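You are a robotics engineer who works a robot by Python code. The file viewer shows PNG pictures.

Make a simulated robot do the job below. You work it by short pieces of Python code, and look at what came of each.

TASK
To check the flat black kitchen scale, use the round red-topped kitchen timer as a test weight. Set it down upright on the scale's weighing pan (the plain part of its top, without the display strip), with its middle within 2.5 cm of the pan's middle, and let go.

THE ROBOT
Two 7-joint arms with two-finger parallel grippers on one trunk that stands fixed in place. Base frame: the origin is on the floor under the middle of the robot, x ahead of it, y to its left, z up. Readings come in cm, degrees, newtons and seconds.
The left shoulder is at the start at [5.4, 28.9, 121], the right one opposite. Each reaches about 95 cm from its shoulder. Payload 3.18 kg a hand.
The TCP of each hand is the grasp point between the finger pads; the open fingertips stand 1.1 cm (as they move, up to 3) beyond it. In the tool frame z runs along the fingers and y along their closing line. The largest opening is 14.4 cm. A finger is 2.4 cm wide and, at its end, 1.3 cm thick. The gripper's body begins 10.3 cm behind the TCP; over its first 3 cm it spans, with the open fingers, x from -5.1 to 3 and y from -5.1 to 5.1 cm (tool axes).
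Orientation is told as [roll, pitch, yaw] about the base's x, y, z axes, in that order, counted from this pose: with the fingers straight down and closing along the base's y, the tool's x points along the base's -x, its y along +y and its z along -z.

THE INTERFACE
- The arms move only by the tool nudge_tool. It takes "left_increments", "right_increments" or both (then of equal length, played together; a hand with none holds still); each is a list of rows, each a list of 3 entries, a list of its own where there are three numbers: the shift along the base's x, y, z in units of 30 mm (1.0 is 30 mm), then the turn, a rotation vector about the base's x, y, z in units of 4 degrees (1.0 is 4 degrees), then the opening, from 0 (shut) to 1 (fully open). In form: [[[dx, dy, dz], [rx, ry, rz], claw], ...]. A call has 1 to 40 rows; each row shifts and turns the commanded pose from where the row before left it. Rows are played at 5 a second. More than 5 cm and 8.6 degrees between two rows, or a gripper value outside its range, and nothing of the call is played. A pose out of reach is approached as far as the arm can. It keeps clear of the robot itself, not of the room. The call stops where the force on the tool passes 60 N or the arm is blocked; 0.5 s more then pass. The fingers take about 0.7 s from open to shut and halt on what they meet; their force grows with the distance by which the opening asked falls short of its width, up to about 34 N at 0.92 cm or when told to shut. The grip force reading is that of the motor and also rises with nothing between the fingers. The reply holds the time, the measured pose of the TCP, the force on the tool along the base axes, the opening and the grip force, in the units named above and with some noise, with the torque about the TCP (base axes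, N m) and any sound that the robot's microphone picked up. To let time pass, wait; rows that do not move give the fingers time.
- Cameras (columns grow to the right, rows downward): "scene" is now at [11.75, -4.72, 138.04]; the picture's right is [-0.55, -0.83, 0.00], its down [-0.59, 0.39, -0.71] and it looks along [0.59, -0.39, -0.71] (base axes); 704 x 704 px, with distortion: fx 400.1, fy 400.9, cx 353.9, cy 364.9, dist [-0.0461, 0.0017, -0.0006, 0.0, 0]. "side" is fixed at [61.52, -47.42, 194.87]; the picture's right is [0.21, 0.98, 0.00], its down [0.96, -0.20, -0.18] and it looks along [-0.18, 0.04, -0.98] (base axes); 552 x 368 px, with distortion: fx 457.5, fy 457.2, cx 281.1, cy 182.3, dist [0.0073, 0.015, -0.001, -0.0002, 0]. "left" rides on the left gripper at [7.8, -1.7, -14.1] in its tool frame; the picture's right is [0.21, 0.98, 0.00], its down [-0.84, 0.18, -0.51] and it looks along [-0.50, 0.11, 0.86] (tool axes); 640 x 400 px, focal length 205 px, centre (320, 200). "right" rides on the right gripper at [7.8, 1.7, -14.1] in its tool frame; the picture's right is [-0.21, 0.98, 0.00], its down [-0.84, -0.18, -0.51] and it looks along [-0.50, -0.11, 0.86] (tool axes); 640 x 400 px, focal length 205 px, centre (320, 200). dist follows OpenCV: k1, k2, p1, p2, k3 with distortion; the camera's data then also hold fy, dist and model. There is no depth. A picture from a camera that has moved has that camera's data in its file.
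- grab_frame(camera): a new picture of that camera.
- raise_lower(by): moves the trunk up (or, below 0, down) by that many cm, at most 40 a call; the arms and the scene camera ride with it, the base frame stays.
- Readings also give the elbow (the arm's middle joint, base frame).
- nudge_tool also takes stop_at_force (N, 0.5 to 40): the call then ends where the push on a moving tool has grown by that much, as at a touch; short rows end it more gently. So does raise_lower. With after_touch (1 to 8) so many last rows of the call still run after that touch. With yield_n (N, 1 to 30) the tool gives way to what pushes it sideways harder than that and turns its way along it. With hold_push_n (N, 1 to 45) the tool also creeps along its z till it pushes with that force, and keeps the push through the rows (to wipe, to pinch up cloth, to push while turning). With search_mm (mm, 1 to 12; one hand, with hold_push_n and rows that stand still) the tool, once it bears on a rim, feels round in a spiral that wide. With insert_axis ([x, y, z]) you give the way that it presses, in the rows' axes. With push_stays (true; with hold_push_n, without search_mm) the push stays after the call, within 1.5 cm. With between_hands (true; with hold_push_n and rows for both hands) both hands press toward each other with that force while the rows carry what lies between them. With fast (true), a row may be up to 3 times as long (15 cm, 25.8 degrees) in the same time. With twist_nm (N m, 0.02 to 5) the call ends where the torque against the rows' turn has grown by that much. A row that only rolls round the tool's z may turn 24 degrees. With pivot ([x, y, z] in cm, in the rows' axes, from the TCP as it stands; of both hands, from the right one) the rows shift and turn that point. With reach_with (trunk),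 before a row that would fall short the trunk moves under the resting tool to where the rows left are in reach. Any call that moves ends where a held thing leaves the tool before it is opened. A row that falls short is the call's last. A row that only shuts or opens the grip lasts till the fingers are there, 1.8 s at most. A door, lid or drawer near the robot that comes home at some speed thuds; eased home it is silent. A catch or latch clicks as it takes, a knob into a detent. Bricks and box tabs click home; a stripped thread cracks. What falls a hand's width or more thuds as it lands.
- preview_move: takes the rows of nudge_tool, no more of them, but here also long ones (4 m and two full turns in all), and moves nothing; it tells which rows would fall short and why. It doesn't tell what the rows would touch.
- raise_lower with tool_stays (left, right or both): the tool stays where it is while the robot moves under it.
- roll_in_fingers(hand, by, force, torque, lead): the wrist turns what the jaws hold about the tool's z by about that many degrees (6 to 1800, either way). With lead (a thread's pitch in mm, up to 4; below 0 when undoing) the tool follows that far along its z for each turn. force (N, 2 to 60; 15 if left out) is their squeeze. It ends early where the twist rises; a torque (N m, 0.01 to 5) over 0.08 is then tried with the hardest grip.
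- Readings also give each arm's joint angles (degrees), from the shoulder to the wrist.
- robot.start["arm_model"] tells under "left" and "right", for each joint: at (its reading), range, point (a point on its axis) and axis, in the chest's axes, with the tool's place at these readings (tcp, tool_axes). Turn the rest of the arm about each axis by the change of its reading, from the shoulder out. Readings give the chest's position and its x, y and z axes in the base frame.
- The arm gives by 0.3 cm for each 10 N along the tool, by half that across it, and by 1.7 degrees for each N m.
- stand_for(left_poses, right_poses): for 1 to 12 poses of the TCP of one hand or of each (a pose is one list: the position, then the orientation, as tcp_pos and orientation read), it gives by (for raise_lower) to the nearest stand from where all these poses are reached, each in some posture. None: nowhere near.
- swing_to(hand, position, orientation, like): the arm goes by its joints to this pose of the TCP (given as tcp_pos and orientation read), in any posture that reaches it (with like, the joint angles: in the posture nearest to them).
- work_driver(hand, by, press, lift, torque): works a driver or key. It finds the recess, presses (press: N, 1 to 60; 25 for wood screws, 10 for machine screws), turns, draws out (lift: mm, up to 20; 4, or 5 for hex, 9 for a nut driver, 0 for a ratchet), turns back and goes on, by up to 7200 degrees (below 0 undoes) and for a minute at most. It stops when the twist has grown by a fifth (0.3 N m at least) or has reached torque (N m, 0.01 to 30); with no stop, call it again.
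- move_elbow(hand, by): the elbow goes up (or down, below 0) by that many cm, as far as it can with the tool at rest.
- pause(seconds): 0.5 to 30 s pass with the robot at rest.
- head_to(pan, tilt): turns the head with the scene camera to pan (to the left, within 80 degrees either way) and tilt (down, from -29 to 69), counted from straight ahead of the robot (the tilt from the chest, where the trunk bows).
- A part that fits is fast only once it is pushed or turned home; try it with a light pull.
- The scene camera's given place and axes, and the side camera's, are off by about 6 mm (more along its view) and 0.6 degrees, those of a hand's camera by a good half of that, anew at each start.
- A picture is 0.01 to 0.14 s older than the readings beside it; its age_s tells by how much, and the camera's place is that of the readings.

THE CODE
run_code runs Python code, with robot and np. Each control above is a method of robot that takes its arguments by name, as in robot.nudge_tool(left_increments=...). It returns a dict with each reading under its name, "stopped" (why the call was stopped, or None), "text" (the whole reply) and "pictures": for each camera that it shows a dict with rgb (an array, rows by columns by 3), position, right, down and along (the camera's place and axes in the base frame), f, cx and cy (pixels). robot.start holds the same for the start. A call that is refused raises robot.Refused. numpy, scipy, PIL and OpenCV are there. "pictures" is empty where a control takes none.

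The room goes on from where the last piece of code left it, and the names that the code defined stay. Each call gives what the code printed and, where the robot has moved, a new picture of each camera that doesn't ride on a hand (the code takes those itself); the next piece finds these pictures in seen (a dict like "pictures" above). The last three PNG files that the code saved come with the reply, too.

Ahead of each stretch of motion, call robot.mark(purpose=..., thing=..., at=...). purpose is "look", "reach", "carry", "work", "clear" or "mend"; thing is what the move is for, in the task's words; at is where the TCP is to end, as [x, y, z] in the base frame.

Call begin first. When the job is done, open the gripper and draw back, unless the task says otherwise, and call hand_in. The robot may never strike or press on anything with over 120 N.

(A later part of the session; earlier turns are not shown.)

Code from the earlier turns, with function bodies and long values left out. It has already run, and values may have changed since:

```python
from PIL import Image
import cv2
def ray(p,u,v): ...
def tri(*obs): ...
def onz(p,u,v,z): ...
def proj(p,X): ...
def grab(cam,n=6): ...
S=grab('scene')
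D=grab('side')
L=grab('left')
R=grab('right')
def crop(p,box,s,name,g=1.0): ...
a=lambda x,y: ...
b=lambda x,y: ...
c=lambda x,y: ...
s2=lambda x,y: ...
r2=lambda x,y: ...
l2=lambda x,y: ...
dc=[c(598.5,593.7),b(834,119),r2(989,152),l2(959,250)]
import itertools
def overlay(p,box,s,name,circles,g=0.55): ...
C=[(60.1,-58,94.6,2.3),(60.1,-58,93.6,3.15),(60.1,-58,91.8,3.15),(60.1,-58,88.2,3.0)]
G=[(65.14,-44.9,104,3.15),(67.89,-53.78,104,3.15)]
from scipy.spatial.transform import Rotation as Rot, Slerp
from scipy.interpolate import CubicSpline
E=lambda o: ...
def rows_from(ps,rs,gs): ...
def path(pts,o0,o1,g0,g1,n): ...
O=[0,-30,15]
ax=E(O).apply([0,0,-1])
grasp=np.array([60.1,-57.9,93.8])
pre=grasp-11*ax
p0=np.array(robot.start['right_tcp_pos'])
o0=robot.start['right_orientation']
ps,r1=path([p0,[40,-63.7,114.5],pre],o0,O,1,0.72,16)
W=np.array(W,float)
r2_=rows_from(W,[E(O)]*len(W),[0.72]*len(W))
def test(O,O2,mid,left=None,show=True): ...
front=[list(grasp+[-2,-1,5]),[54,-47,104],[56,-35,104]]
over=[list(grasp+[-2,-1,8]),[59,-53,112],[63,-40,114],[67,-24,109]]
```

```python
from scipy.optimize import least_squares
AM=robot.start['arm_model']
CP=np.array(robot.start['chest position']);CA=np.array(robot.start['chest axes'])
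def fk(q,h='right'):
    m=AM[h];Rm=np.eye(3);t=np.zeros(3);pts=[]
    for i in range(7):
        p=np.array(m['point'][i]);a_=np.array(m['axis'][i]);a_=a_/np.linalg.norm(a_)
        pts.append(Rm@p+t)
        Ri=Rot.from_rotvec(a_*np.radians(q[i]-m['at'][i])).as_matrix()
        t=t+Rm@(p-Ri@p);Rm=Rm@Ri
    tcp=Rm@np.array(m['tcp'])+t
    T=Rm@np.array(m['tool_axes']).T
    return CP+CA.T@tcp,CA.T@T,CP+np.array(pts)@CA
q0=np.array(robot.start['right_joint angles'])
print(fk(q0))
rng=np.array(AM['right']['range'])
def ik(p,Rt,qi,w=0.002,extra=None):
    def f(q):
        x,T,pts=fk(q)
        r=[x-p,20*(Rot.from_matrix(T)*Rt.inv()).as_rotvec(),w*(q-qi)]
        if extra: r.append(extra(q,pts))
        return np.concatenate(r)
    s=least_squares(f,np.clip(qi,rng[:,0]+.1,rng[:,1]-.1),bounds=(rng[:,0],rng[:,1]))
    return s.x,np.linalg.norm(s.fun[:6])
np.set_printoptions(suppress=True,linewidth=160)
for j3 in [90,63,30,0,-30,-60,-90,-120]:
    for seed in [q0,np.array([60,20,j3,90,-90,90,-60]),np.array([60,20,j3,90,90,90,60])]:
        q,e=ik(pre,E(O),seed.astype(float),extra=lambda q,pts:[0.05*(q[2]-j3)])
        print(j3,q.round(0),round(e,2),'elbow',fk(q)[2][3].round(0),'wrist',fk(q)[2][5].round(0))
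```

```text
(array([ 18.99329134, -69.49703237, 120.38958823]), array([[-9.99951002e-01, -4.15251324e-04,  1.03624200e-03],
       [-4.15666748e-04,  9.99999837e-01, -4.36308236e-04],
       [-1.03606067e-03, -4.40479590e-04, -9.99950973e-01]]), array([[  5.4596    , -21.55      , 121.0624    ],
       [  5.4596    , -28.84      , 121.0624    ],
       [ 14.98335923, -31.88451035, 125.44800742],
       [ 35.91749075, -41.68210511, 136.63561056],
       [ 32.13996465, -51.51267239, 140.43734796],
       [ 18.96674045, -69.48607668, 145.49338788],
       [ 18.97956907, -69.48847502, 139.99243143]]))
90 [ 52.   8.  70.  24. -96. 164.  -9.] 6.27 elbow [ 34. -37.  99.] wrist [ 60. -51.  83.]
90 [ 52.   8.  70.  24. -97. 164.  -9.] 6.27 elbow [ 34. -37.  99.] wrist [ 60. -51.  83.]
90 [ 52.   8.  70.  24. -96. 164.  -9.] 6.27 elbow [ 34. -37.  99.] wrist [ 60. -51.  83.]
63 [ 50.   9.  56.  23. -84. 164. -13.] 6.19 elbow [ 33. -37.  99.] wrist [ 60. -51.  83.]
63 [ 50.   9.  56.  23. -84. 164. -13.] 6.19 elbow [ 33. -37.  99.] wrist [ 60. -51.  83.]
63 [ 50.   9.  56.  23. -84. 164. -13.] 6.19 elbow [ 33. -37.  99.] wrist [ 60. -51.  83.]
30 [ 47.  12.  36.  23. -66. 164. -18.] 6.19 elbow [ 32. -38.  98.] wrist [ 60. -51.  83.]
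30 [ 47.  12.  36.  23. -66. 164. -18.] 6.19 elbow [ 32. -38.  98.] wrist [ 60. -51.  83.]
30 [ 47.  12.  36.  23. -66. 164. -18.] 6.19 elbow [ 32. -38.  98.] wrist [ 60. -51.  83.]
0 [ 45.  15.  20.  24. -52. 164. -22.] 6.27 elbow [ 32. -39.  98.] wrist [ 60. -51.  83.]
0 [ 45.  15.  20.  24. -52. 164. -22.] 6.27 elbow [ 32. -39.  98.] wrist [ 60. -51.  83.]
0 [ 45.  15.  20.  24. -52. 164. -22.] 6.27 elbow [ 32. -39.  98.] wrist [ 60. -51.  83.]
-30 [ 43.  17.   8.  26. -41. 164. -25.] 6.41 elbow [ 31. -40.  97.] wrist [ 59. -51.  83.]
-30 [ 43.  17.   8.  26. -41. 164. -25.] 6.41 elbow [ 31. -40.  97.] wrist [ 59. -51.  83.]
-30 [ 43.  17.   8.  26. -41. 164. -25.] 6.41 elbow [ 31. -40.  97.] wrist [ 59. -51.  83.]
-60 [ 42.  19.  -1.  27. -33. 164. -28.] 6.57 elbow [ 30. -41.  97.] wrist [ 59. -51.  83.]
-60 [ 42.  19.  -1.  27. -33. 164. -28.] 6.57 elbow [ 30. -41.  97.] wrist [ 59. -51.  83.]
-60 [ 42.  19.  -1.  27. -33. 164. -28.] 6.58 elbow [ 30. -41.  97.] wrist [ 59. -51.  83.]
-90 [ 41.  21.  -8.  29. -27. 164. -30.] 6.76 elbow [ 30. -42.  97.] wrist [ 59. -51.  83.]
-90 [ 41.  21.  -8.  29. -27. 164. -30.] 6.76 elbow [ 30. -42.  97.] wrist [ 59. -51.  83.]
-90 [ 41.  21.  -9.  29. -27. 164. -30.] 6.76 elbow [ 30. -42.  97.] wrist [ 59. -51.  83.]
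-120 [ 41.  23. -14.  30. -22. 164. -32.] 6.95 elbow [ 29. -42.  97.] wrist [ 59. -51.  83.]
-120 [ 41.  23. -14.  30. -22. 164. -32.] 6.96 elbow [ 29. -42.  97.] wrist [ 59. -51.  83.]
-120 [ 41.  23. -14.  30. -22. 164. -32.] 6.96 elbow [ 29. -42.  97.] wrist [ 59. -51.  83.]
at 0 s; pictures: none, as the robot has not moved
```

```python
T0=Rot.from_matrix(np.diag([-1.,1,-1]))
ET=lambda o:E(o)*T0
place=np.array([68,-17,95.8])
for nm,pp in [('pre',pre),('mid',np.array([55,-42,104.])),('place',place)]:
    print(nm);q=q0.copy()
    for j3 in [90,63,45,30,15,0,-15,-30,-45,-60,-75,-90,-120]:
        q,e=ik(pp,ET(O),q.astype(float),extra=lambda q,pts:[0.05*(q[2]-j3)])
        print(j3,q.round(0),round(e,2),'elbow',fk(q)[2][3].round(0),'wrist',fk(q)[2][5].round(0))
```

```text
pre
90 [ 97.  -5.  90.  99.  70. 123.  31.] 0.0 elbow [ 42. -29. 125.] wrist [ 43. -63. 125.]
63 [ 76.  -1.  68.  99.  61. 164.  13.] 0.05 elbow [ 41. -31. 113.] wrist [ 43. -63. 125.]
45 [ 76.  -1.  68.  99.  62. 164.  13.] 0.22 elbow [ 41. -31. 112.] wrist [ 43. -62. 125.]
30 [ 75.  -1.  67.  99.  62. 164.  14.] 0.36 elbow [ 41. -31. 112.] wrist [ 43. -62. 125.]
15 [ 75.  -1.  67.  99.  62. 164.  14.] 0.51 elbow [ 41. -31. 112.] wrist [ 43. -62. 125.]
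0 [ 74.  -1.  66.  99.  63. 164.  15.] 0.65 elbow [ 41. -31. 112.] wrist [ 43. -62. 125.]
-15 [ 74.  -1.  66.  99.  63. 164.  15.] 0.8 elbow [ 41. -31. 111.] wrist [ 43. -62. 125.]
-30 [ 73.  -1.  65.  99.  64. 164.  16.] 0.95 elbow [ 41. -31. 111.] wrist [ 43. -62. 125.]
-45 [ 73.  -1.  64.  99.  64. 164.  16.] 1.1 elbow [ 40. -31. 111.] wrist [ 43. -61. 125.]
-60 [ 72.  -1.  64. 100.  65. 164.  17.] 1.26 elbow [ 40. -31. 110.] wrist [ 43. -61. 125.]
-75 [ 71.  -1.  63. 100.  65. 164.  18.] 1.42 elbow [ 40. -31. 110.] wrist [ 43. -61. 125.]
-90 [ 71.  -1.  62. 100.  66. 164.  18.] 1.58 elbow [ 40. -31. 110.] wrist [ 44. -61. 125.]
-120 [ 70.  -1.  61. 100.  67. 164.  20.] 1.92 elbow [ 40. -31. 109.] wrist [ 44. -60. 125.]
mid
90 [128. -23. 124. 118.  74.  81.  49.] 0.46 elbow [ 34. -17. 141.] wrist [ 43. -46. 126.]
63 [126. -23. 121. 117.  73.  84.  48.] 0.84 elbow [ 35. -17. 140.] wrist [ 43. -47. 126.]
45 [125. -23. 120. 117.  73.  87.  47.] 1.12 elbow [ 35. -17. 139.] wrist [ 43. -47. 126.]
30 [123. -23. 118. 116.  72.  90.  46.] 1.39 elbow [ 35. -17. 138.] wrist [ 43. -47. 126.]
15 [122. -23. 116. 116.  72.  93.  45.] 1.71 elbow [ 36. -17. 137.] wrist [ 43. -48. 126.]
0 [119. -23. 113. 115.  70.  98.  43.] 2.17 elbow [ 37. -17. 136.] wrist [ 43. -49. 126.]
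-15 [ 64. -23.  52. 117.  63. 164.  28.] 2.43 elbow [ 37. -17. 107.] wrist [ 44. -44. 125.]
-30 [ 62. -23.  50. 118.  64. 164.  29.] 2.54 elbow [ 37. -17. 106.] wrist [ 44. -44. 125.]
-45 [ 61. -23.  49. 119.  65. 164.  31.] 2.65 elbow [ 36. -17. 106.] wrist [ 44. -43. 125.]
-60 [ 60. -23.  48. 119.  65. 164.  31.] 2.76 elbow [ 36. -17. 105.] wrist [ 44. -43. 125.]
-75 [ 59. -23.  47. 120.  66. 164.  32.] 2.86 elbow [ 36. -17. 105.] wrist [ 44. -43. 125.]
-90 [ 58. -23.  46. 120.  66. 164.  33.] 2.96 elbow [ 36. -17. 104.] wrist [ 43. -42. 125.]
-120 [ 57. -23.  44. 121.  67. 164.  34.] 3.17 elbow [ 35. -17. 104.] wrist [ 43. -42. 125.]
place
90 [119. -23. 147.  80.  66.  65.  93.] 7.08 elbow [ 37. -16. 135.] wrist [ 63. -29. 118.]
63 [119. -23. 147.  80.  66.  65.  93.] 7.08 elbow [ 37. -16. 135.] wrist [ 63. -29. 118.]
45 [119. -23. 147.  80.  66.  65.  93.] 7.08 elbow [ 37. -16. 135.] wrist [ 63. -29. 118.]
30 [119. -23. 147.  80.  66.  65.  93.] 7.08 elbow [ 37. -16. 135.] wrist [ 63. -29. 118.]
15 [119. -23. 147.  80.  66.  65.  93.] 7.08 elbow [ 37. -16. 135.] wrist [ 63. -29. 118.]
0 [119. -23. 147.  80.  66.  65.  93.] 7.08 elbow [ 37. -16. 135.] wrist [ 63. -29. 118.]
-15 [119. -23. 147.  80.  66.  65.  93.] 7.08 elbow [ 37. -16. 135.] wrist [ 63. -29. 118.]
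-30 [119. -23. 147.  80.  66.  65.  93.] 7.08 elbow [ 37. -16. 135.] wrist [ 63. -29. 118.]
-45 [119. -23. 147.  80.  66.  65.  93.] 7.08 elbow [ 37. -16. 135.] wrist [ 63. -29. 118.]
-60 [119. -23. 147.  80.  66.  65.  93.] 7.08 elbow [ 37. -16. 135.] wrist [ 63. -29. 118.]
-75 [119. -23. 147.  80.  66.  65.  93.] 7.08 elbow [ 37. -16. 135.] wrist [ 63. -29. 118.]
-90 [119. -23. 147.  80.  66.  65.  93.] 7.08 elbow [ 37. -16. 135.] wrist [ 63. -29. 118.]
-120 [119. -23. 147.  80.  66.  65.  93.] 7.08 elbow [ 37. -16. 135.] wrist [ 63. -29. 118.]
at 0 s; pictures: none, as the robot has not moved
```

```python
rs_=np.random.default_rng(0)
def sols(p,o,n=150):
    out=[]
    for _ in range(n):
        s=rs_.uniform(rng[:,0],rng[:,1])
        q,e=ik(p,ET(o),s)
        if e<0.05 and all(np.abs(q-x).max()>22 for x in out): out.append(q)
    out.sort(key=lambda q:np.linalg.norm(q-q0))
    return out
for nm,pp in [('pre',pre),('place',place)]:
    print(nm)
    for q in sols(pp,O):
        print(q.round(0),'d',round(np.linalg.norm(q-q0)),'elbow',fk(q)[2][3].round(0))
```

```text
pre
[ 76.  -1.  69.  99.  61. 164.  13.] d 72 elbow [ 41. -31. 113.]
[106.  -4.  99.  99.  70. 110.  35.] d 76 elbow [ 41. -29. 130.]
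[137.  11. 131.  99.  57.  62.  54.] d 116 elbow [ 31. -38. 145.]
[151.  26. 146.  99.  34.  39.  77.] d 146 elbow [ 23. -46. 148.]
[ 32.  42.  23.  99. 164. 154.  93.] d 198 elbow [ 21. -54. 100.]
[  26.   54.   16.   99. -164.  130.  120.] d 238 elbow [ 17. -59. 104.]
[  62.   89.  -54.   99. -109.   79.  152.] d 247 elbow [  9. -65. 121.]
[-23. 147. -29.  99.  17.  33.  93.] d 248 elbow [ 20. -50. 147.]
[-18. 139. -24.  99.  -9.  31. 114.] d 249 elbow [ 17. -54. 145.]
[134.   8. 127.  99. -83. -67. -92.] d 251 elbow [ 33. -36. 144.]
[ -6. 114.  -9.  99. -73.  49. 153.] d 255 elbow [ 10. -62. 135.]
[ 153.   28.  147.   99. -130.  -37.  -80.] d 256 elbow [ 23. -47. 148.]
[  86.   89.  -79.   99. -108.   78.  152.] d 256 elbow [  9. -65. 121.]
[ -37.   91.   43.   99. -107.   77.  153.] d 261 elbow [  9. -65. 122.]
[ 100.   -5.   92.   99.  -29. -119.  -67.] d 266 elbow [ 42. -29. 126.]
[ 115.   89. -108.   99. -108.   78.  152.] d 271 elbow [  9. -65. 122.]
[ -3. 101.   0.  99. 122. -64.  10.] d 271 elbow [  9. -65. 128.]
[ 22.  86. -11.  99. 114. -84.  19.] d 273 elbow [ 10. -65. 119.]
[ 73.  89. -65.  99. 116. -79.  17.] d 277 elbow [  9. -65. 121.]
[  87.   -4.   80.   99.   -5. -139.  -48.] d 277 elbow [ 42. -29. 119.]
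[ -66.   91.   72.   99. -108.   78.  152.] d 278 elbow [  9. -65. 122.]
[-29.  92.  34.  99. 117. -76.  16.] d 282 elbow [  9. -65. 122.]
[-12. 126. -16.  99. 152. -37. -20.] d 285 elbow [ 13. -59. 141.]
[ 99.  89. -92.  99. 116. -78.  16.] d 287 elbow [  9. -65. 121.]
[  76.   -1.   69.   99.   30. -164.  -19.] d 298 elbow [ 41. -31. 113.]
[-64.  91.  70.  99. 116. -78.  16.] d 301 elbow [  9. -65. 122.]
[  27.   51.   17.   99.  111. -136.   36.] d 302 elbow [ 18. -58. 103.]
[ 137.   89. -131.   99.  116.  -77.   16.] d 310 elbow [  9. -65. 122.]
[ -23.  147.  -29.   99. -146.  -33.  -70.] d 322 elbow [ 20. -50. 147.]
[  34.   39.   25.   99.  119. -164.   50.] d 327 elbow [ 23. -53. 100.]
place
[ 41. -23.   9.  97. 114. 132. 109.] d 174 elbow [ 29. -15.  97.]
[ 42.   2. -15.  97. 143. 134. 135.] d 210 elbow [ 32. -29.  96.]
[  99.   35. -106.   97. -128.   68. -144.] d 277 elbow [ 37. -47. 124.]
[  83.   36.  -84.   97. -143.   84. -156.] d 278 elbow [ 36. -48. 117.]
[ 74.  35. -73.  97.  84. -92.  72.] d 280 elbow [ 36. -47. 113.]
[ 109.   32. -120.   97.   91.  -57.   73.] d 280 elbow [ 37. -46. 129.]
[  41.  -23.    9.   97.   32. -132.   26.] d 281 elbow [ 29. -15.  97.]
[ 125.   17. -147.   97.   99.  -31.   70.] d 284 elbow [ 36. -38. 138.]
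[ 120.   23. -138.   97. -105.   40. -129.] d 286 elbow [ 37. -41. 136.]
[  66.   32.  -60.   97. -161.  101. -172.] d 287 elbow [ 35. -46. 109.]
[  53.   22.  -39.   97.   76. -117.   67.] d 287 elbow [ 34. -40. 102.]
[  43.    3.  -17.   97.   64. -133.   56.] d 292 elbow [ 32. -30.  96.]
at 0 s; pictures: none, as the robot has not moved
```

```python
import time,re
def test(O,O2,mid,via=[40,-63.7,112]):
    ax=E(O).apply([0,0,-1]);pre=grasp-11*ax
    _,ra=path([p0,via,pre],o0,O,1,0.72,12)
    _,rb=path([pre,(pre+grasp)/2,grasp],O,O,.72,.72,4)
    _,rc=path([grasp]+mid+[[68,-17,101],[68,-17,95.8]],O,O2,.72,.72,24)
    t=robot.preview_move(right_increments=ra+rb+rc)['text']
    return t.replace('right hand would fall short: ','').split(';')[0]
t0=time.time()
for pit in [-40,-50,-60,-70]:
    for y1,y2 in [(-20,20),(0,30),(0,50),(15,30),(15,60),(30,30),(30,50),(45,60)]:
        print(pit,y1,y2,test([0,pit,y1],[0,pit,y2],front))
    print(time.time()-t0)
```

```text
-40 -20 20 row 9, 10, 11, 12, 13, 14, 15, 16, 17, 18, 19, 20, 21, 22, 23, 24, 25, 26, 27, 28, 29, 30, 31, 32, 33, 34, 35, 36, 37, 38, 39, 40 (row 9: the arm would meet the robot's body
-40 0 30 row 23, 24, 25, 26, 27, 28, 29, 30, 31, 32, 33, 34, 35 (row 23: the arm would meet the robot's body
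-40 0 50 row 24, 25, 26, 27, 28, 29, 30, 31, 32, 33, 34, 35, 36 (row 24: the arm would meet the robot's body
-40 15 30 row 27, 28, 29, 30, 31, 32, 33, 34, 35, 36, 37 (row 27: the arm would meet the robot's body
-40 15 60 row 28, 29, 30, 31, 32, 33, 34, 35, 36, 37 (row 28: the arm would meet the robot's body
-40 30 30 row 28, 29, 30, 31, 32, 33, 34, 35, 36, 37, 38, 40 (row 28: the arm would meet the robot's body
-40 30 50 row 28, 29, 30, 31, 32, 33, 34, 35, 36, 37, 38 (row 28: the arm would meet the robot's body
-40 45 60 row 29, 30, 31, 32, 33, 34, 35, 36, 37, 38, 39, 40 (row 29: the arm would meet the robot's body
2.156937599182129
-50 -20 20 row 9, 10, 11, 12, 13, 14, 15, 16, 17, 18, 19, 20, 21, 22, 23, 24, 25, 26, 27, 28, 29, 30, 31, 32, 33, 34, 35, 36, 37, 38, 39, 40 (row 9: the arm would meet the robot's body
-50 0 30 row 27, 28, 29, 30, 31, 32, 33, 34, 35, 36, 37 (row 27: the arm would meet the robot's body
-50 0 50 row 28, 29, 30, 31, 32, 33, 34, 35, 36 (row 28: the arm would meet the robot's body
-50 15 30 row 28, 29, 30, 31, 32, 33, 34, 35, 36, 37, 38, 40 (row 28: the arm would meet the robot's body
-50 15 60 row 29, 30, 31, 32, 33, 34, 35, 36, 37 (row 29: the arm would meet the robot's body
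-50 30 30 row 29, 30, 31, 32, 33, 34, 35, 36, 37, 38, 39 (row 29: the arm would meet the robot's body
-50 30 50 row 29, 30, 31, 32, 33, 34, 35, 36, 37, 38, 39, 40 (row 29: the arm would meet the robot's body
-50 45 60 row 29, 30, 31, 32, 33, 34, 35, 36, 37, 38, 39, 40 (row 29: the arm would meet the robot's body
4.740923881530762
-60 -20 20 row 9, 10, 11, 12, 13, 14, 15, 16, 17, 18, 19, 20, 21, 22, 23, 24, 25, 26, 27, 28, 29, 30, 31, 32, 33, 34, 35, 36, 37, 38, 39, 40 (row 9: the arm would meet the robot's body
-60 0 30 row 28, 29, 30, 31, 32, 33, 34, 35, 36, 37, 38 (row 28: the arm would meet the robot's body
-60 0 50 row 29, 30, 31, 32, 33, 34, 35, 36, 37 (row 29: the arm would meet the robot's body
-60 15 30 row 28, 29, 30, 31, 32, 33, 34, 35, 36, 37, 38, 39, 40 (row 28: the arm would meet the robot's body
-60 15 60 row 29, 30, 31, 32, 33, 34, 35, 36, 37, 38, 40 (row 29: the arm would meet the robot's body
-60 30 30 row 29, 30, 31, 32, 33, 34, 35, 36, 37, 38, 39, 40 (row 29: the arm would meet the robot's body
-60 30 50 row 29, 30, 31, 32, 33, 34, 35, 36, 37, 38, 39 (row 29: the arm would meet the robot's body
-60 45 60 row 30, 31, 32, 33, 34, 35, 36, 37, 38, 39, 40 (row 30: the arm would meet the robot's body
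7.207090139389038
-70 -20 20 row 9, 10, 11, 12, 13, 14, 15, 16, 17, 18, 19, 20, 21, 22, 23, 24, 25, 26, 27, 28, 29, 30, 31, 32, 33, 34, 35, 36, 37, 38, 39, 40 (row 9: the arm would meet the robot's body
-70 0 30 row 28, 29, 30, 31, 32, 33, 34, 35, 36, 37, 38, 39, 40 (row 28: the arm would meet the robot's body
-70 0 50 row 29, 30, 31, 32, 33, 34, 35, 36, 37, 38, 39, 40 (row 29: the arm would meet the robot's body
-70 15 30 row 29, 30, 31, 32, 33, 34, 35, 36, 37, 38, 39, 40 (row 29: the arm would meet the robot's body
-70 15 60 row 30, 31, 32, 33, 34, 35, 36, 37, 38, 39, 40 (row 30: the arm would meet the robot's body
-70 30 30 row 29, 30, 31, 32, 33, 34, 35, 36, 37, 38, 39, 40 (row 29: the arm would meet the robot's body
-70 30 50 row 30, 31, 32, 33, 34, 35, 36, 37, 38, 39, 40 (row 30: the arm would meet the robot's body
-70 45 60 row 30, 31, 32, 33, 34, 35, 36, 37, 38, 39, 40 (row 30: the arm would meet the robot's body
9.735122442245483
at 0 s; pictures: scene, side
```

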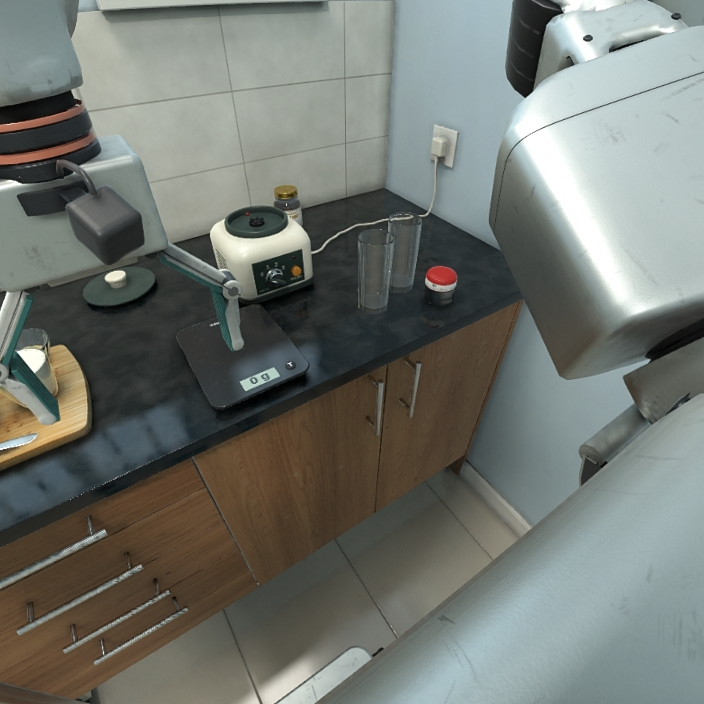

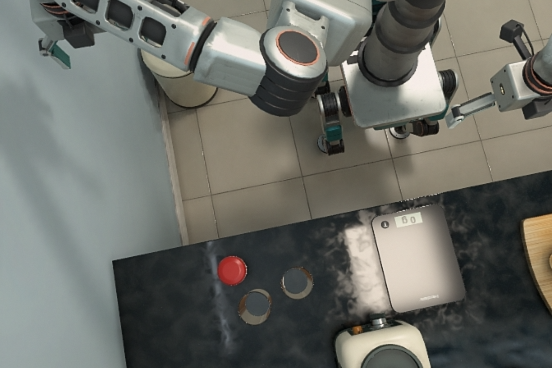

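```python
def handpts(x,T,w=7.2):
    loc=np.array([[0,w+1.3,1.1],[0,-w-1.3,1.1],[0,w+3,-5],[0,-w-3,-5],[10.5,1.7,-14.1],[-5.1,5.1,-10.3],[-5.1,-5.1,-10.3],[3,5.1,-10.3],[3,-5.1,-10.3]])
    return x+loc@T.T
def swingcheck(q1,verbose=False):
    mn=1e9;dev=0;zmin=1e9;xmax=-1e9
    A=fk(q0)[0];B=fk(q1)[0];u=(B-A)/np.linalg.norm(B-A)
    for s in np.linspace(0,1,21):
        x,T,pts=fk(q0+(q1-q0)*s);hp=handpts(x,T)
        mn=min(mn,hp[:,1].min(),pts[:,1].min()-7);zmin=min(zmin,hp[:,2].min());xmax=max(xmax,hp[:,0].max())
        dev=max(dev,np.linalg.norm((x-A)-u*((x-A)@u)))
        if verbose: print(round(s,2),x.round(1),T[:,2].round(2),'elbow',pts[3].round(0),'wrist',pts[5].round(0),'miny',hp[:,1].min().round(1))
    return round(mn,1),round(dev,1),round(zmin,1),round(xmax,1)
for O_ in [[0,-35,15],[0,-45,0],[0,-45,15],[0,-55,0],[0,-55,15],[0,-65,10]]:
    ax=E(O_).apply([0,0,-1]);pr=grasp-14*ax
    print(O_,pr.round(1))
    for j3 in [50,35,20,5,-10]:
        best=None
        for seed in [[50,15,j3,100,90,140,50],[35,35,j3,100,130,140,80],[50,15,j3,100,50,150,10]]:
            q,e=ik(pr,ET(O_),np.array(seed,float),extra=lambda q,pts:[0.05*(q[2]-j3)])
            if e<0.1 and (best is None or np.linalg.norm(q-q0)<np.linalg.norm(best-q0)): best=q
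        if best is not None: print('  ',j3,best.round(0),'elbow',fk(best)[2][3].round(0),swingcheck(best))
```

```text
[0, -35, 15] [ 52.3 -60.  105.3]
   35 [ 31.  39.  32. 104. 155. 164.  82.] elbow [ 21. -53.  99.] (np.float64(-89.8), np.float64(19.7), np.float64(104.4), np.float64(55.4))
   20 [ 29.  42.  30. 104. 164. 157.  90.] elbow [ 20. -54.  99.] (np.float64(-90.6), np.float64(20.8), np.float64(104.4), np.float64(55.6))
[0, -45, 0] [ 50.2 -57.9 103.7]
   50 [ 28.  21.  44. 122. 137. 164.  81.] elbow [ 23. -44.  92.] (np.float64(-85.4), np.float64(15.0), np.float64(102.9), np.float64(52.2))
   35 [ 20.  29.  40. 122. 164. 145. 109.] elbow [ 18. -48.  93.] (np.float64(-88.3), np.float64(18.3), np.float64(102.9), np.float64(52.9))
[0, -45, 15] [ 50.5 -60.5 103.7]
   50 [ 28.  29.  46. 109. 151. 164.  71.] elbow [ 22. -48.  95.] (np.float64(-88.1), np.float64(16.8), np.float64(102.9), np.float64(53.5))
   35 [ 25.  32.  44. 109. 164. 154.  83.] elbow [ 20. -50.  95.] (np.float64(-89.4), np.float64(18.3), np.float64(102.9), np.float64(53.6))
[0, -55, 0] [ 48.6 -57.9 101.8]
   50 [ 21.  14.  52. 127. 164. 139.  97.] elbow [ 19. -40.  89.] (np.float64(-86.1), np.float64(15.9), np.float64(101.2), np.float64(51.5))
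[0, -55, 15] [ 49.  -60.9 101.8]
   50 [ 26.  21.  57. 112. 164. 153.  73.] elbow [ 21. -44.  92.] (np.float64(-87.6), np.float64(16.1), np.float64(101.2), np.float64(52.3))
[0, -65, 10] [ 47.6 -60.1  99.7]
at 0 s; pictures: none, as the robot has not moved
```

```python
over=[list(grasp+[-1.5,-1.5,8]),[59,-54,111],[63,-42,114],[67,-26,109]]
for nm,mid in [('front',front),('over',over)]:
  for pit in [-25,-35,-45]:
    for y1,y2 in [(15,75),(30,60),(30,75),(30,90),(45,75),(45,90),(45,110),(60,75),(60,90)]:
        print(nm,pit,y1,y2,test([0,pit,y1],[0,pit,y2],mid))
```

```text
front -25 15 75 row 25, 26, 27, 28, 29, 30, 31, 32, 33, 34, 35, 36, 37, 38, 39, 40 (row 25: the arm would meet the robot's body
front -25 30 60 row 27, 28, 29, 30, 31, 32, 33, 34, 35, 36, 37, 38, 39, 40 (row 27: the arm would meet the robot's body
front -25 30 75 row 28, 29, 30, 31, 32, 33, 34, 35, 36, 37, 38, 39, 40 (row 28: the arm would meet the robot's body
front -25 30 90 row 28, 29, 30, 31, 32, 33, 34, 35, 36, 37, 38, 39, 40 (row 28: the arm would meet the robot's body
front -25 45 75 row 28, 29, 30, 31, 32, 33, 34, 35, 36, 37, 38, 39, 40 (row 28: the arm would meet the robot's body
front -25 45 90 row 28, 29, 30, 31, 32, 33, 34, 35, 36, 37, 38, 39, 40 (row 28: the arm would meet the robot's body
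front -25 45 110 row 28, 29, 30, 31, 32, 33, 34, 35, 36, 37, 38, 39, 40 (row 28: the arm would meet the robot's body
front -25 60 75 row 28, 29, 30, 31, 32, 33, 34, 35, 36, 37, 38, 39, 40 (row 28: the arm would meet the robot's body
front -25 60 90 row 28, 29, 30, 31, 32, 33, 34, 35, 36, 37, 38, 39, 40 (row 28: the arm would meet the robot's body
front -35 15 75 row 28, 29, 30, 31, 32, 33, 34, 35, 36, 37, 38, 39, 40 (row 28: the arm would meet the robot's body
front -35 30 60 row 28, 29, 30, 31, 32, 33, 34, 35, 36, 37, 38, 39, 40 (row 28: the arm would meet the robot's body
front -35 30 75 row 29, 30, 31, 32, 33, 34, 35, 36, 37, 38, 39, 40 (row 29: the arm would meet the robot's body
front -35 30 90 row 29, 30, 31, 32, 33, 34, 35, 36, 37, 38, 39, 40 (row 29: the arm would meet the robot's body
front -35 45 75 row 29, 30, 31, 32, 33, 34, 35, 36, 37, 38, 39, 40 (row 29: the arm would meet the robot's body
front -35 45 90 row 29, 30, 31, 32, 33, 34, 35, 36, 37, 38, 39, 40 (row 29: the arm would meet the robot's body
front -35 45 110 row 29, 30, 31, 32, 33, 34, 35, 36, 37, 38, 39, 40 (row 29: the arm would meet the robot's body
front -35 60 75 row 29, 30, 31, 32, 33, 34, 35, 36, 37, 38, 39, 40 (row 29: the arm would meet the robot's body
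front -35 60 90 row 29, 30, 31, 32, 33, 34, 35, 36, 37, 38, 39, 40 (row 29: the arm would meet the robot's body
front -45 15 75 row 29, 30, 31, 32, 33, 34, 35, 36, 37 (row 29: the arm would meet the robot's body
front -45 30 60 row 29, 30, 31, 32, 33, 34, 35, 36, 37, 38 (row 29: the arm would meet the robot's body
front -45 30 75 row 29, 30, 31, 32, 33, 34, 35, 36, 37, 38, 39, 40 (row 29: the arm would meet the robot's body
front -45 30 90 row 29, 30, 31, 32, 33, 34, 35, 36, 37, 38, 39 (row 29: the arm would meet the robot's body
front -45 45 75 row 29, 30, 31, 32, 33, 34, 35, 36, 37, 38, 39, 40 (row 29: the arm would meet the robot's body
front -45 45 90 row 29, 30, 31, 32, 33, 34, 35, 36, 37, 38, 39, 40 (row 29: the arm would meet the robot's body
front -45 45 110 row 30, 31, 32, 33, 34, 35, 36, 37, 38, 39, 40 (row 30: the arm would meet the robot's body
front -45 60 75 row 29, 30, 31, 32, 33, 34, 35, 36, 37, 38, 39, 40 (row 29: the arm would meet the robot's body
front -45 60 90 row 30, 31, 32, 33, 34, 35, 36, 37, 38, 39, 40 (row 30: the arm would meet the robot's body
over -25 15 75 row 27, 28, 29, 30, 31, 32, 33, 34, 35, 36, 37, 38, 39, 40 (row 27: the arm would meet the robot's body
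over -25 30 60 row 28, 29, 30, 31, 32, 33, 34, 35, 36, 37, 38, 39, 40 (row 28: the arm would meet the robot's body
over -25 30 75 row 29, 30, 31, 32, 33, 34, 35, 36, 37, 38, 39, 40 (row 29: the arm would meet the robot's body
over -25 30 90 row 29, 30, 31, 32, 33, 34, 35, 36, 37, 38, 39, 40 (row 29: the arm would meet the robot's body
over -25 45 75 row 29, 30, 31, 32, 33, 34, 35, 36, 37, 38, 39, 40 (row 29: the arm would meet the robot's body
over -25 45 90 row 29, 30, 31, 32, 33, 34, 35, 36, 37, 38, 39, 40 (row 29: the arm would meet the robot's body
over -25 45 110 row 29, 30, 31, 32, 33, 34, 35, 36, 37, 38, 39, 40 (row 29: the arm would meet the robot's body
over -25 60 75 row 29, 30, 31, 32, 33, 34, 35, 36, 37, 38, 39, 40 (row 29: the arm would meet the robot's body
over -25 60 90 row 29, 30, 31, 32, 33, 34, 35, 36, 37, 38, 39, 40 (row 29: the arm would meet the robot's body
over -35 15 75 row 29, 30, 31, 32, 33, 34, 35, 36, 37, 38, 39, 40 (row 29: the arm would meet the robot's body
over -35 30 60 row 29, 30, 31, 32, 33, 34, 35, 36, 37, 38, 39, 40 (row 29: the arm would meet the robot's body
over -35 30 75 row 29, 30, 31, 32, 33, 34, 35, 36, 37, 38, 39, 40 (row 29: the arm would meet the robot's body
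over -35 30 90 row 30, 31, 32, 33, 34, 35, 36, 37, 38, 39, 40 (row 30: the arm would meet the robot's body
over -35 45 75 row 30, 31, 32, 33, 34, 35, 36, 37, 38, 39, 40 (row 30: the arm would meet the robot's body
over -35 45 90 row 30, 31, 32, 33, 34, 35, 36, 37, 38, 39, 40 (row 30: the arm would meet the robot's body
over -35 45 110 row 30, 31, 32, 33, 34, 35, 36, 37, 38, 39, 40 (row 30: the arm would meet the robot's body
over -35 60 75 row 30, 31, 32, 33, 34, 35, 36, 37, 38, 39, 40 (row 30: the arm would meet the robot's body
over -35 60 90 row 30, 31, 32, 33, 34, 35, 36, 37, 38, 39, 40 (row 30: the arm would meet the robot's body
over -45 15 75 row 30, 31, 32, 33, 34, 35, 36, 37 (row 30: the arm would meet the robot's body
over -45 30 60 row 30, 31, 32, 33, 34, 35, 36, 37 (row 30: the arm would meet the robot's body
over -45 30 75 row 30, 31, 32, 33, 34, 35, 36, 37, 38, 40 (row 30: the arm would meet the robot's body
over -45 30 90 row 30, 31, 32, 33, 34, 35, 36, 37 (row 30: the arm would meet the robot's body
over -45 45 75 row 30, 31, 32, 33, 34, 35, 36, 37, 38, 39, 40 (row 30: the arm would meet the robot's body
over -45 45 90 row 31, 32, 33, 34, 35, 36, 37, 38, 39, 40 (row 31: the arm would meet the robot's body
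over -45 45 110 row 31, 32, 33, 34, 35, 36, 37, 38, 39, 40 (row 31: the arm would meet the robot's body
over -45 60 75 row 30, 31, 32, 33, 34, 35, 36, 37, 38, 39, 40 (row 30: the arm would meet the robot's body
over -45 60 90 row 31, 32, 33, 34, 35, 36, 37, 38, 39, 40 (row 31: the arm would meet the robot's body
at 0 s; pictures: scene, side
```

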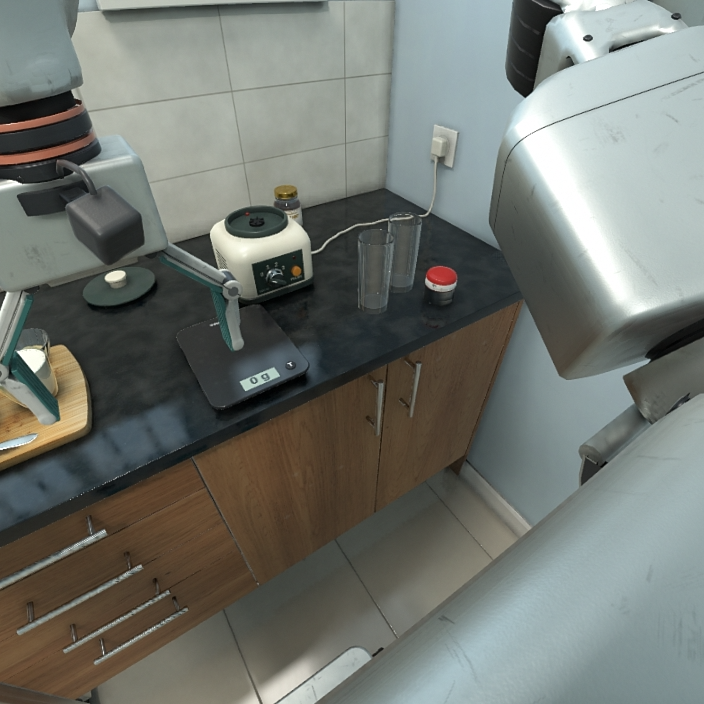

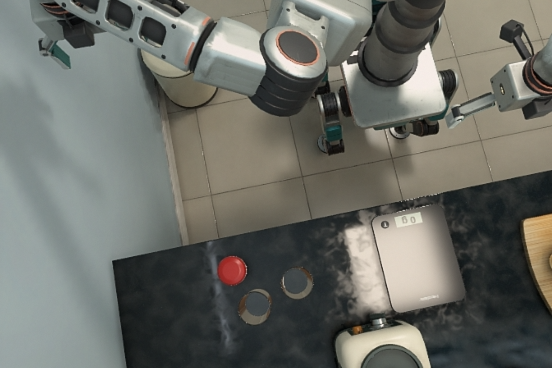

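```python
def swivel(pts):
    s,e,w=pts[1],pts[3],pts[5];u=(w-s)/np.linalg.norm(w-s)
    dn=np.array([0,0,-1.]);dn=dn-u*(dn@u);dn/=np.linalg.norm(dn);lf=np.cross(u,dn)
    v=e-s
    return np.degrees(np.arctan2(v@lf,v@dn))
print('start swivel',swivel(fk(q0)[2]))
def sweep(p,o,sw=range(90,-50,-15),seed=np.array([90,0,85,100,70,120,30.])):
    q=seed;out=[]
    for s in sw:
        q,e=ik(np.array(p,float),ET(o),q,extra=lambda q,pts:[0.1*(swivel(pts)-s)])
        pts=fk(q)[2];out.append((s,round(swivel(pts)),round(e,2),q.round(0),pts[3].round(0)))
    return out
for o,p in [([0,-45,15],grasp-11*E([0,-45,15]).apply([0,0,-1])),([0,-45,0],grasp-11*E([0,-45,0]).apply([0,0,-1])),([0,-55,10],grasp-11*E([0,-55,10]).apply([0,0,-1])),([0,-45,15],grasp),([0,-45,20],[55,-45,98]),([0,-45,35],[68,-17,98])]:
    print(o,np.round(p,1))
    for r in sweep(p,o): print('   ',*r)
low=[list(grasp+[-3,0.5,3]),[54.5,-47,99],[57,-35,99.5]]
def test(O,O2,mid,via=[38,-63.7,108]):
    ax=E(O).apply([0,0,-1]);pre=grasp-11*ax
    _,ra=path([p0,via,pre],o0,O,1,0.72,8)
    _,rb=path([pre,(pre+grasp)/2,grasp],O,O,.72,.72,2)
    _,rc=path([grasp]+mid+[[68,-17,98.5]],O,O2,.72,.72,30)
    t=robot.preview_move(right_increments=ra+rb+rc)['text']
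    return ';'.join(t.replace('right hand would fall short: ','').split(';')[:2])
for pit in [-35,-45,-55,-65]:
    for y1,y2 in [(0,10),(0,30),(10,30),(15,45),(25,25)]:
        print(pit,y1,y2,test([0,pit,y1],[0,pit,y2],low))
```

```text
start swivel 96.2690018257048
[0, -45, 15] [ 52.6 -59.9 101.6]
    90 90 0.0 [ 90.  -1.  92. 107.  75. 144.   9.] [ 42. -31. 120.]
    75 76 0.08 [ 79.  -1.  83. 107.  69. 164.   1.] [ 41. -32. 114.]
    60 72 0.77 [ 76.  -1.  80. 108.  72. 164.   4.] [ 41. -31. 112.]
    45 67 1.59 [ 72.  -2.  76. 109.  77. 164.   9.] [ 40. -31. 110.]
    30 15 1.01 [ 35.  19.  50. 108. 138. 164.  59.] [ 26. -43.  94.]
    15 10 0.29 [ 33.  22.  48. 107. 141. 164.  63.] [ 25. -44.  94.]
    0 0 0.0 [ 27.  27.  44. 107. 162. 150.  83.] [ 21. -48.  94.]
    -15 -2 0.46 [ 26.  29.  42. 107. 164. 149.  85.] [ 21. -48.  94.]
    -30 -4 0.95 [ 26.  30.  41. 107. 164. 150.  86.] [ 20. -49.  94.]
    -45 -6 1.44 [ 26.  32.  39. 107. 164. 150.  88.] [ 20. -50.  95.]
[0, -45, 0] [ 52.3 -57.9 101.6]
    90 90 0.0 [ 90. -11.  92. 119.  91. 127.  31.] [ 42. -25. 120.]
    75 75 0.0 [ 77. -10.  81. 119.  90. 142.  32.] [ 41. -25. 113.]
    60 60 0.0 [ 65.  -7.  71. 119.  89. 158.  31.] [ 39. -27. 106.]
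    45 48 0.49 [ 55.  -4.  63. 119.  94. 164.  38.] [ 36. -29. 101.]
    30 27 0.63 [ 41.   5.  52. 119. 114. 164.  58.] [ 30. -34.  94.]
    15 15 0.0 [ 34.  13.  46. 119. 128. 161.  73.] [ 26. -39.  93.]
    0 0 0.0 [ 25.  22.  40. 119. 154. 145. 100.] [ 21. -44.  92.]
    -15 -8 0.33 [ 21.  27.  37. 119. 164. 139. 111.] [ 18. -47.  92.]
    -30 -10 0.9 [ 20.  29.  35. 119. 164. 139. 113.] [ 18. -48.  93.]
    -45 -13 1.47 [ 20.  31.  33. 119. 164. 139. 116.] [ 18. -49.  93.]
[0, -55, 10] [ 51.2 -59.5 100.1]
    90 90 0.0 [ 86.  -1.  97. 115.  82. 152.   2.] [ 42. -31. 117.]
    75 79 0.34 [ 77.  -2.  90. 115.  81. 164.   0.] [ 41. -30. 112.]
    60 70 1.27 [ 69.  -4.  84. 116.  90. 164.  10.] [ 39. -30. 108.]
    45 37 0.91 [ 43.   4.  66. 115. 125. 164.  43.] [ 30. -34.  95.]
    30 29 0.08 [ 38.   8.  62. 115. 132. 164.  50.] [ 28. -37.  93.]
    15 15 0.0 [ 28.  14.  56. 115. 160. 146.  77.] [ 23. -40.  91.]
    0 11 0.43 [ 26.  16.  53. 115. 164. 143.  83.] [ 21. -42.  91.]
    -15 9 0.96 [ 25.  18.  52. 115. 164. 144.  84.] [ 21. -42.  91.]
    -30 6 1.48 [ 24.  19.  50. 115. 164. 144.  86.] [ 21. -43.  91.]
    -45 4 2.0 [ 24.  21.  49. 115. 164. 144.  88.] [ 20. -44.  91.]
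[0, -45, 15] [ 60.1 -57.9  93.8]
    90 90 0.0 [ 84.  -5.  97.  97. 100. 121.  31.] [ 42. -29. 116.]
    75 75 0.0 [ 73.  -5.  86.  97. 105. 131.  34.] [ 40. -29. 110.]
    60 60 0.0 [ 62.  -3.  75.  97. 112. 139.  40.] [ 38. -30. 104.]
    45 45 0.0 [ 52.   1.  64.  97. 123. 142.  50.] [ 35. -32.  99.]
    30 30 0.0 [ 43.   6.  54.  97. 138. 140.  64.] [ 31. -35.  96.]
    15 15 0.0 [ 35.  13.  45.  97. 156. 133.  80.] [ 27. -39.  93.]
    0 7 0.31 [ 31.  17.  40.  97. 164. 129.  88.] [ 25. -42.  93.]
    -15 5 0.84 [ 31.  19.  39.  97. 164. 130.  90.] [ 24. -42.  93.]
    -30 3 1.36 [ 30.  20.  37.  97. 164. 130.  92.] [ 24. -43.  93.]
    -45 1 1.89 [ 30.  21.  35.  97. 164. 130.  93.] [ 24. -44.  93.]
[0, -45, 20] [ 55 -45  98]
    90 90 0.02 [ 87. -23.  95. 121.  86. 136.  15.] [ 40. -17. 118.]
    75 75 0.0 [ 73. -23.  81. 121.  83. 154.  13.] [ 39. -18. 111.]
    60 65 0.43 [ 64. -21.  72. 121.  83. 164.  14.] [ 37. -18. 106.]
    45 53 1.41 [ 53. -19.  62. 122.  94. 164.  26.] [ 34. -20. 100.]
    30 23 0.83 [ 33.  -2.  43. 122. 125. 164.  57.] [ 27. -30.  91.]
    15 15 0.01 [ 30.   4.  38. 121. 132. 164.  64.] [ 25. -33.  90.]
    0 0 0.0 [ 23.  14.  31. 121. 161. 144.  94.] [ 21. -39.  90.]
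    -15 -4 0.47 [ 21.  17.  29. 121. 164. 142.  99.] [ 20. -41.  90.]
    -30 -7 1.02 [ 21.  19.  27. 121. 164. 142. 101.] [ 20. -42.  90.]
    -45 -9 1.57 [ 21.  21.  25. 121. 164. 143. 104.] [ 20. -43.  91.]
[0, -45, 35] [ 68 -17  98]
    90 140 4.26 [121. -23. 147.  95.  90.  77.  43.] [ 36. -16. 136.]
    75 140 4.26 [121. -23. 147.  95.  90.  77.  43.] [ 36. -16. 136.]
    60 140 4.26 [121. -23. 147.  95.  90.  77.  43.] [ 36. -16. 136.]
    45 140 4.26 [121. -23. 147.  95.  90.  77.  43.] [ 36. -16. 136.]
    30 140 4.26 [121. -23. 147.  95.  90.  77.  43.] [ 36. -16. 136.]
    15 140 4.26 [121. -23. 147.  95.  90.  77.  43.] [ 36. -16. 136.]
    0 140 4.28 [121. -23. 147.  95.  90.  77.  43.] [ 36. -16. 136.]
    -15 137 5.12 [118. -23. 144.  93.  88.  82.  43.] [ 37. -16. 134.]
    -30 -8 1.13 [ 37.   4.  -8. 104. 164. 120. 125.] [ 29. -31.  93.]
    -45 -12 1.76 [ 38.   6. -11. 104. 164. 120. 128.] [ 30. -32.  94.]
-35 0 10 row 18, 19, 20, 21, 22, 23, 24, 25, 26, 27, 28, 29, 30, 31, 32, 33, 34, 35, 36, 37, 38, 39, 40 (row 18: the arm would meet the robot's body; short by 1.4 cm and 0.0 degrees
-35 0 30 row 18, 19, 20, 21, 22, 23, 24, 25, 26, 27, 28, 29, 30, 31, 32, 33, 34, 35, 36, 37, 38, 39, 40 (row 18: the arm would meet the robot's body; short by 0.6 cm and 0.0 degrees
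-35 10 30 row 20, 21, 22, 23, 24, 25, 26, 27, 28, 29, 30, 31, 32, 33, 34, 35, 36, 37, 38, 39, 40 (row 20: the arm would meet the robot's body; short by 2.4 cm and 1.0 degrees
-35 15 45 row 24, 25, 26, 27, 28, 29, 30, 31, 32, 33, 34, 35, 36, 37, 38, 39, 40 (row 24: the arm would meet the robot's body; short by 1.5 cm and 1.0 degrees
-35 25 25 row 24, 25, 26, 27, 28, 29, 30, 31, 32, 33, 34, 35, 36, 37, 38, 39, 40 (row 24: the arm would meet the robot's body; short by 2.0 cm and 0.0 degrees
-45 0 10 row 18, 19, 20, 21, 22, 23, 24, 25, 26, 27, 28, 29, 30, 31, 32, 33, 34, 35, 36, 37, 38, 39, 40 (row 18: the arm would meet the robot's body; short by 0.8 cm and 0.0 degrees
-45 0 30 row 19, 20, 21, 22, 23, 24, 25, 26, 27, 28, 29, 30, 31, 32, 33, 34, 35, 36, 37, 38, 39, 40 (row 19: the arm would meet the robot's body; short by 1.6 cm and 1.0 degrees
-45 10 30 row 24, 25, 26, 27, 28, 29, 30, 31, 32, 33, 34, 35, 36, 37, 38, 39, 40 (row 24: the arm would meet the robot's body; short by 1.5 cm and 1.0 degrees
-45 15 45 row 25, 26, 27, 28, 29, 30, 31, 32, 33, 34, 35, 36, 37, 38, 39, 40 (row 25: the arm would meet the robot's body; short by 1.4 cm and 1.0 degrees
-45 25 25 row 25, 26, 27, 28, 29, 30, 31, 32, 33, 34, 35, 36, 37, 38, 39, 40 (row 25: the arm would meet the robot's body; short by 2.3 cm and 0.0 degrees
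-55 0 10 row 23, 24, 25, 26, 27, 28, 29, 30, 31, 32, 33, 34, 35, 36, 37, 38, 39, 40 (row 23: the arm would meet the robot's body; short by 2.5 cm and 0.0 degrees
-55 0 30 row 24, 25, 26, 27, 28, 29, 30, 31, 32, 33, 34, 35, 36, 37, 38, 39, 40 (row 24: the arm would meet the robot's body; short by 2.3 cm and 1.0 degrees
-55 10 30 row 25, 26, 27, 28, 29, 30, 31, 32, 33, 34, 35, 36, 37, 38, 39, 40 (row 25: the arm would meet the robot's body; short by 2.5 cm and 1.0 degrees
-55 15 45 row 26, 27, 28, 29, 30, 31, 32, 33, 34, 35, 36, 37, 38, 39, 40 (row 26: the arm would meet the robot's body; short by 2.3 cm and 1.0 degrees
-55 25 25 row 25, 26, 27, 28, 29, 30, 31, 32, 33, 34, 35, 36, 37, 38, 39, 40 (row 25: the arm would meet the robot's body; short by 1.0 cm and 0.0 degrees
-65 0 10 row 23, 24, 25, 26, 27, 28, 29, 30, 31, 32, 33, 34, 35, 36, 37, 38, 39, 40 (row 23: the arm would meet the robot's body; short by 2.2 cm and 0.0 degrees
-65 0 30 row 24, 25, 26, 27, 28, 29, 30, 31, 32, 33, 34, 35, 36, 37, 38, 39, 40 (row 24: the arm would meet the robot's body; short by 1.4 cm and 1.0 degrees
-65 10 30 row 25, 26, 27, 28, 29, 30, 31, 32, 33, 34, 35, 36, 37, 38, 39, 40 (row 25: the arm would meet the robot's body; short by 1.6 cm and 1.0 degrees
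-65 15 45 row 26, 27, 28, 29, 30, 31, 32, 33, 34, 35, 36, 37, 38, 39, 40 (row 26: the arm would meet the robot's body; short by 0.6 cm and 0.0 degrees
-65 25 25 row 26, 27, 28, 29, 30, 31, 32, 33, 34, 35, 36, 37, 38, 39, 40 (row 26: the arm would meet the robot's body; short by 2.2 cm and 0.0 degrees
at 0 s; pictures: scene, side
```

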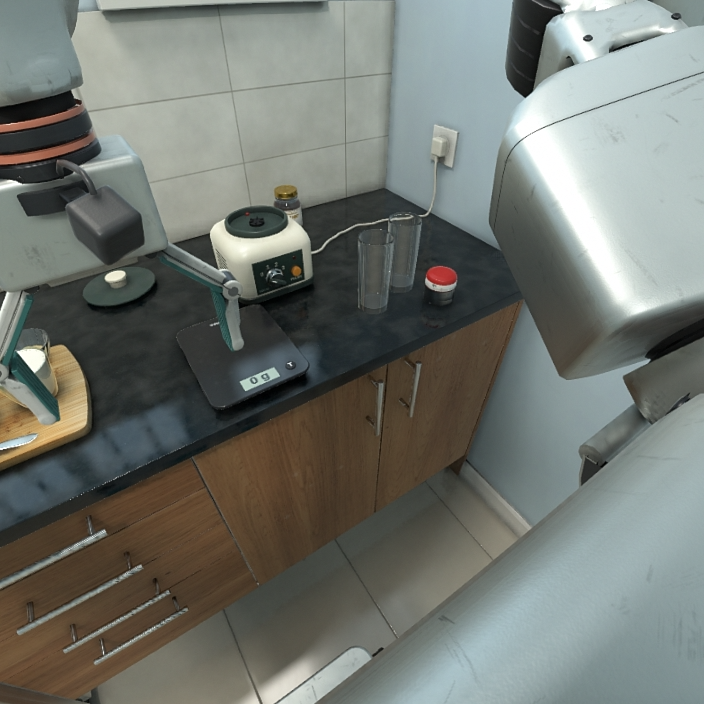

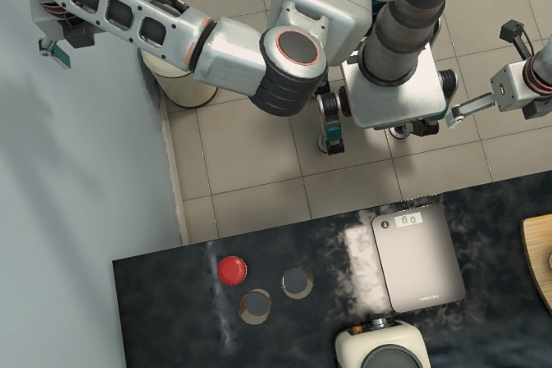

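```python
def iku(p,o,qi,s):
    Rt=ET(o)
    def f(q):
        x,T,pts=fk(q)
        return np.concatenate([x-p,20*(Rot.from_matrix(T)*Rt.inv()).as_rotvec(),[0.2*(swivel(pts)-s)]])
    r=least_squares(f,qi,method='lm',max_nfev=200)
    return r.x,np.linalg.norm(r.fun)
SW=[-20,-10,0,10,20,30,45,60,75,90]
def margins(p,o,sw=SW):
    q=np.array([25,25,15,110,190,115,130.]);out=[]
    for s in sw:
        q2,e=iku(np.array(p,float),o,q,s)
        m=min((q2-rng[:,0]).min(),(rng[:,1]-q2).min())
        out.append(round(m) if e<0.05 else -99)
        if e<0.05 and q2[5]<175:q=q2
    return out
print(SW)
for pit in [-25,-35,-45,-55]:
    for yw in [-10,0,10]:
        print('pitch',pit,'yaw',yw)
        for p in [grasp+[-8,0,5],grasp,[55,-45,98],[58,-30,99],[68,-17,96]]:
            print('    ',np.round(p),margins(p,[0,pit,yw],SW if p[1]<-50 else SW[:7]))
print('wall',onz(D,190,240,0),onz(D,168,110,0),onz(R,623/2,330/2,0),onz(R,570/2,70/2,0))
```

```text
[-20, -10, 0, 10, 20, 30, 45, 60, 75, 90]
pitch -25 yaw -10
     [ 52. -58.  99.] [-1, -99, -99, -99, -99, -99, 1, 13, 9, 8]
     [ 60. -58.  94.] [7, 19, 20, 19, 20, 24, 18, 13, 10, 10]
     [ 55 -45  98] [-99, -99, -99, -99, -99, -99, -44]
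     [ 58 -30  99] [-99, -99, -99, -99, -99, -32, -56]
     [ 68 -17  96] [16, 17, 13, 6, -1, -8, -17]
pitch -25 yaw 0
     [ 52. -58.  99.] [2, -99, -99, -99, -99, -99, -99, 14, 12, 11]
     [ 60. -58.  94.] [1, 15, 18, 15, 15, 18, 21, 16, 13, 12]
     [ 55 -45  98] [-99, -99, -99, -99, -99, -99, -1]
     [ 58 -30  99] [-99, -99, -99, -99, -99, -99, -11]
     [ 68 -17  96] [22, 20, 14, 7, 0, -6, -16]
pitch -25 yaw 10
     [ 52. -58.  99.] [2, -99, -99, -99, -99, -99, -99, 3, 15, 14]
     [ 60. -58.  94.] [-3, 11, 16, 12, 10, 12, 21, 19, 16, 15]
     [ 55 -45  98] [-9, -99, -99, -99, -99, -99, -99]
     [ 58 -30  99] [-99, -99, -99, -99, -99, -99, -9]
     [ 68 -17  96] [19, 21, 16, 9, 2, -5, -15]
pitch -35 yaw -10
     [ 52. -58.  99.] [3, 14, 5, -4, -8, -3, 11, 11, 8, 7]
     [ 60. -58.  94.] [-3, 7, 17, 26, 28, 23, 16, 11, 8, 8]
     [ 55 -45  98] [16, 7, 1, -1, 3, 10, 0]
     [ 58 -30  99] [-2, -7, -4, 4, 5, -3, -15]
     [ 68 -17  96] [7, 15, 13, 6, -2, -9, -19]
pitch -35 yaw 0
     [ 52. -58.  99.] [-5, 11, 1, -99, -99, -99, -19, -45, 12, 11]
     [ 60. -58.  94.] [-11, 0, 11, 22, 27, 26, 19, 14, 12, 11]
     [ 55 -45  98] [9, 10, -1, -16, -99, -27, -43]
     [ 58 -30  99] [9, 1, -3, -1, 6, -1, -13]
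     [ 68 -17  96] [13, 22, 15, 7, 0, -7, -18]
pitch -35 yaw 10
     [ 52. -58.  99.] [-12, 6, -6, -99, -99, -99, -99, -6, 16, 15]
     [ 60. -58.  94.] [-17, -5, 7, 20, 21, 20, 22, 18, 16, 15]
     [ 55 -45  98] [-1, 10, -6, -99, -99, -99, -99]
     [ 58 -30  99] [15, 5, -4, -11, -26, -36, -10]
     [ 68 -17  96] [13, 23, 16, 9, 2, -6, -16]
pitch -45 yaw -10
     [ 52. -58.  99.] [-9, 1, 12, 22, 19, 18, 15, 10, 7, 7]
     [ 60. -58.  94.] [-12, -4, 4, 11, 19, 20, 14, 9, 6, 6]
     [ 55 -45  98] [8, 13, 13, 13, 13, 7, -2]
     [ 58 -30  99] [14, 14, 14, 13, 4, -4, -17]
     [ 68 -17  96] [-2, 5, 11, 6, -1, -9, -20]
pitch -45 yaw 0
     [ 52. -58.  99.] [-19, -8, 5, 17, 9, 3, 3, 12, 12, 12]
     [ 60. -58.  94.] [-21, -12, -3, 6, 15, 24, 18, 13, 11, 11]
     [ 55 -45  98] [-4, 6, 15, 15, 15, 11, 1]
     [ 58 -30  99] [13, 13, 13, 13, 6, -2, -14]
     [ 68 -17  96] [4, 12, 16, 8, 0, -7, -19]
pitch -45 yaw 10
     [ 52. -58.  99.] [-27, -14, 1, 9, -8, -99, -99, -99, 10, 17]
     [ 60. -58.  94.] [-29, -19, -8, 3, 14, 24, 22, 18, 16, 16]
     [ 55 -45  98] [-15, -4, 8, 16, 8, 3, 4]
     [ 58 -30  99] [5, 14, 14, 14, 9, 0, -11]
     [ 68 -17  96] [9, 16, 18, 10, 2, -6, -17]
pitch -55 yaw -10
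     [ 52. -58.  99.] [-19, -12, -5, 3, 12, 18, 13, 9, 7, 7]
     [ 60. -58.  94.] [-19, -14, -8, -3, 3, 9, 11, 7, 5, 6]
     [ 55 -45  98] [0, 5, 10, 10, 10, 5, -5]
     [ 58 -30  99] [6, 10, 10, 10, 4, -5, -17]
     [ 68 -17  96] [-11, -4, 1, 7, -1, -8, -20]
pitch -55 yaw 0
     [ 52. -58.  99.] [-31, -22, -13, -2, 9, 21, 15, 14, 13, 13]
     [ 60. -58.  94.] [-31, -24, -17, -9, -1, 7, 16, 12, 11, 12]
     [ 55 -45  98] [-14, -8, -1, 6, 12, 8, 0]
     [ 58 -30  99] [9, 9, 9, 9, 6, -3, -15]
     [ 68 -17  96] [-5, 3, 10, 9, 1, -7, -19]
pitch -55 yaw 10
     [ 52. -58.  99.] [-40, -30, -19, -5, 10, 6, -99, -99, -31, -48]
     [ 60. -58.  94.] [-41, -32, -23, -13, -3, 7, 21, 18, 16, 17]
     [ 55 -45  98] [-27, -19, -10, 0, 10, 12, 4]
     [ 58 -30  99] [-4, 2, 7, 11, 8, 0, -12]
     [ 68 -17  96] [2, 10, 14, 11, 3, -5, -17]
wall [ 42.48 -82.82   0.  ] [-16.38 -82.61   0.  ] [ 59.81 -84.25   0.  ] [-11.98 -81.36   0.  ]
at 0 s; pictures: none, as the robot has not moved
```

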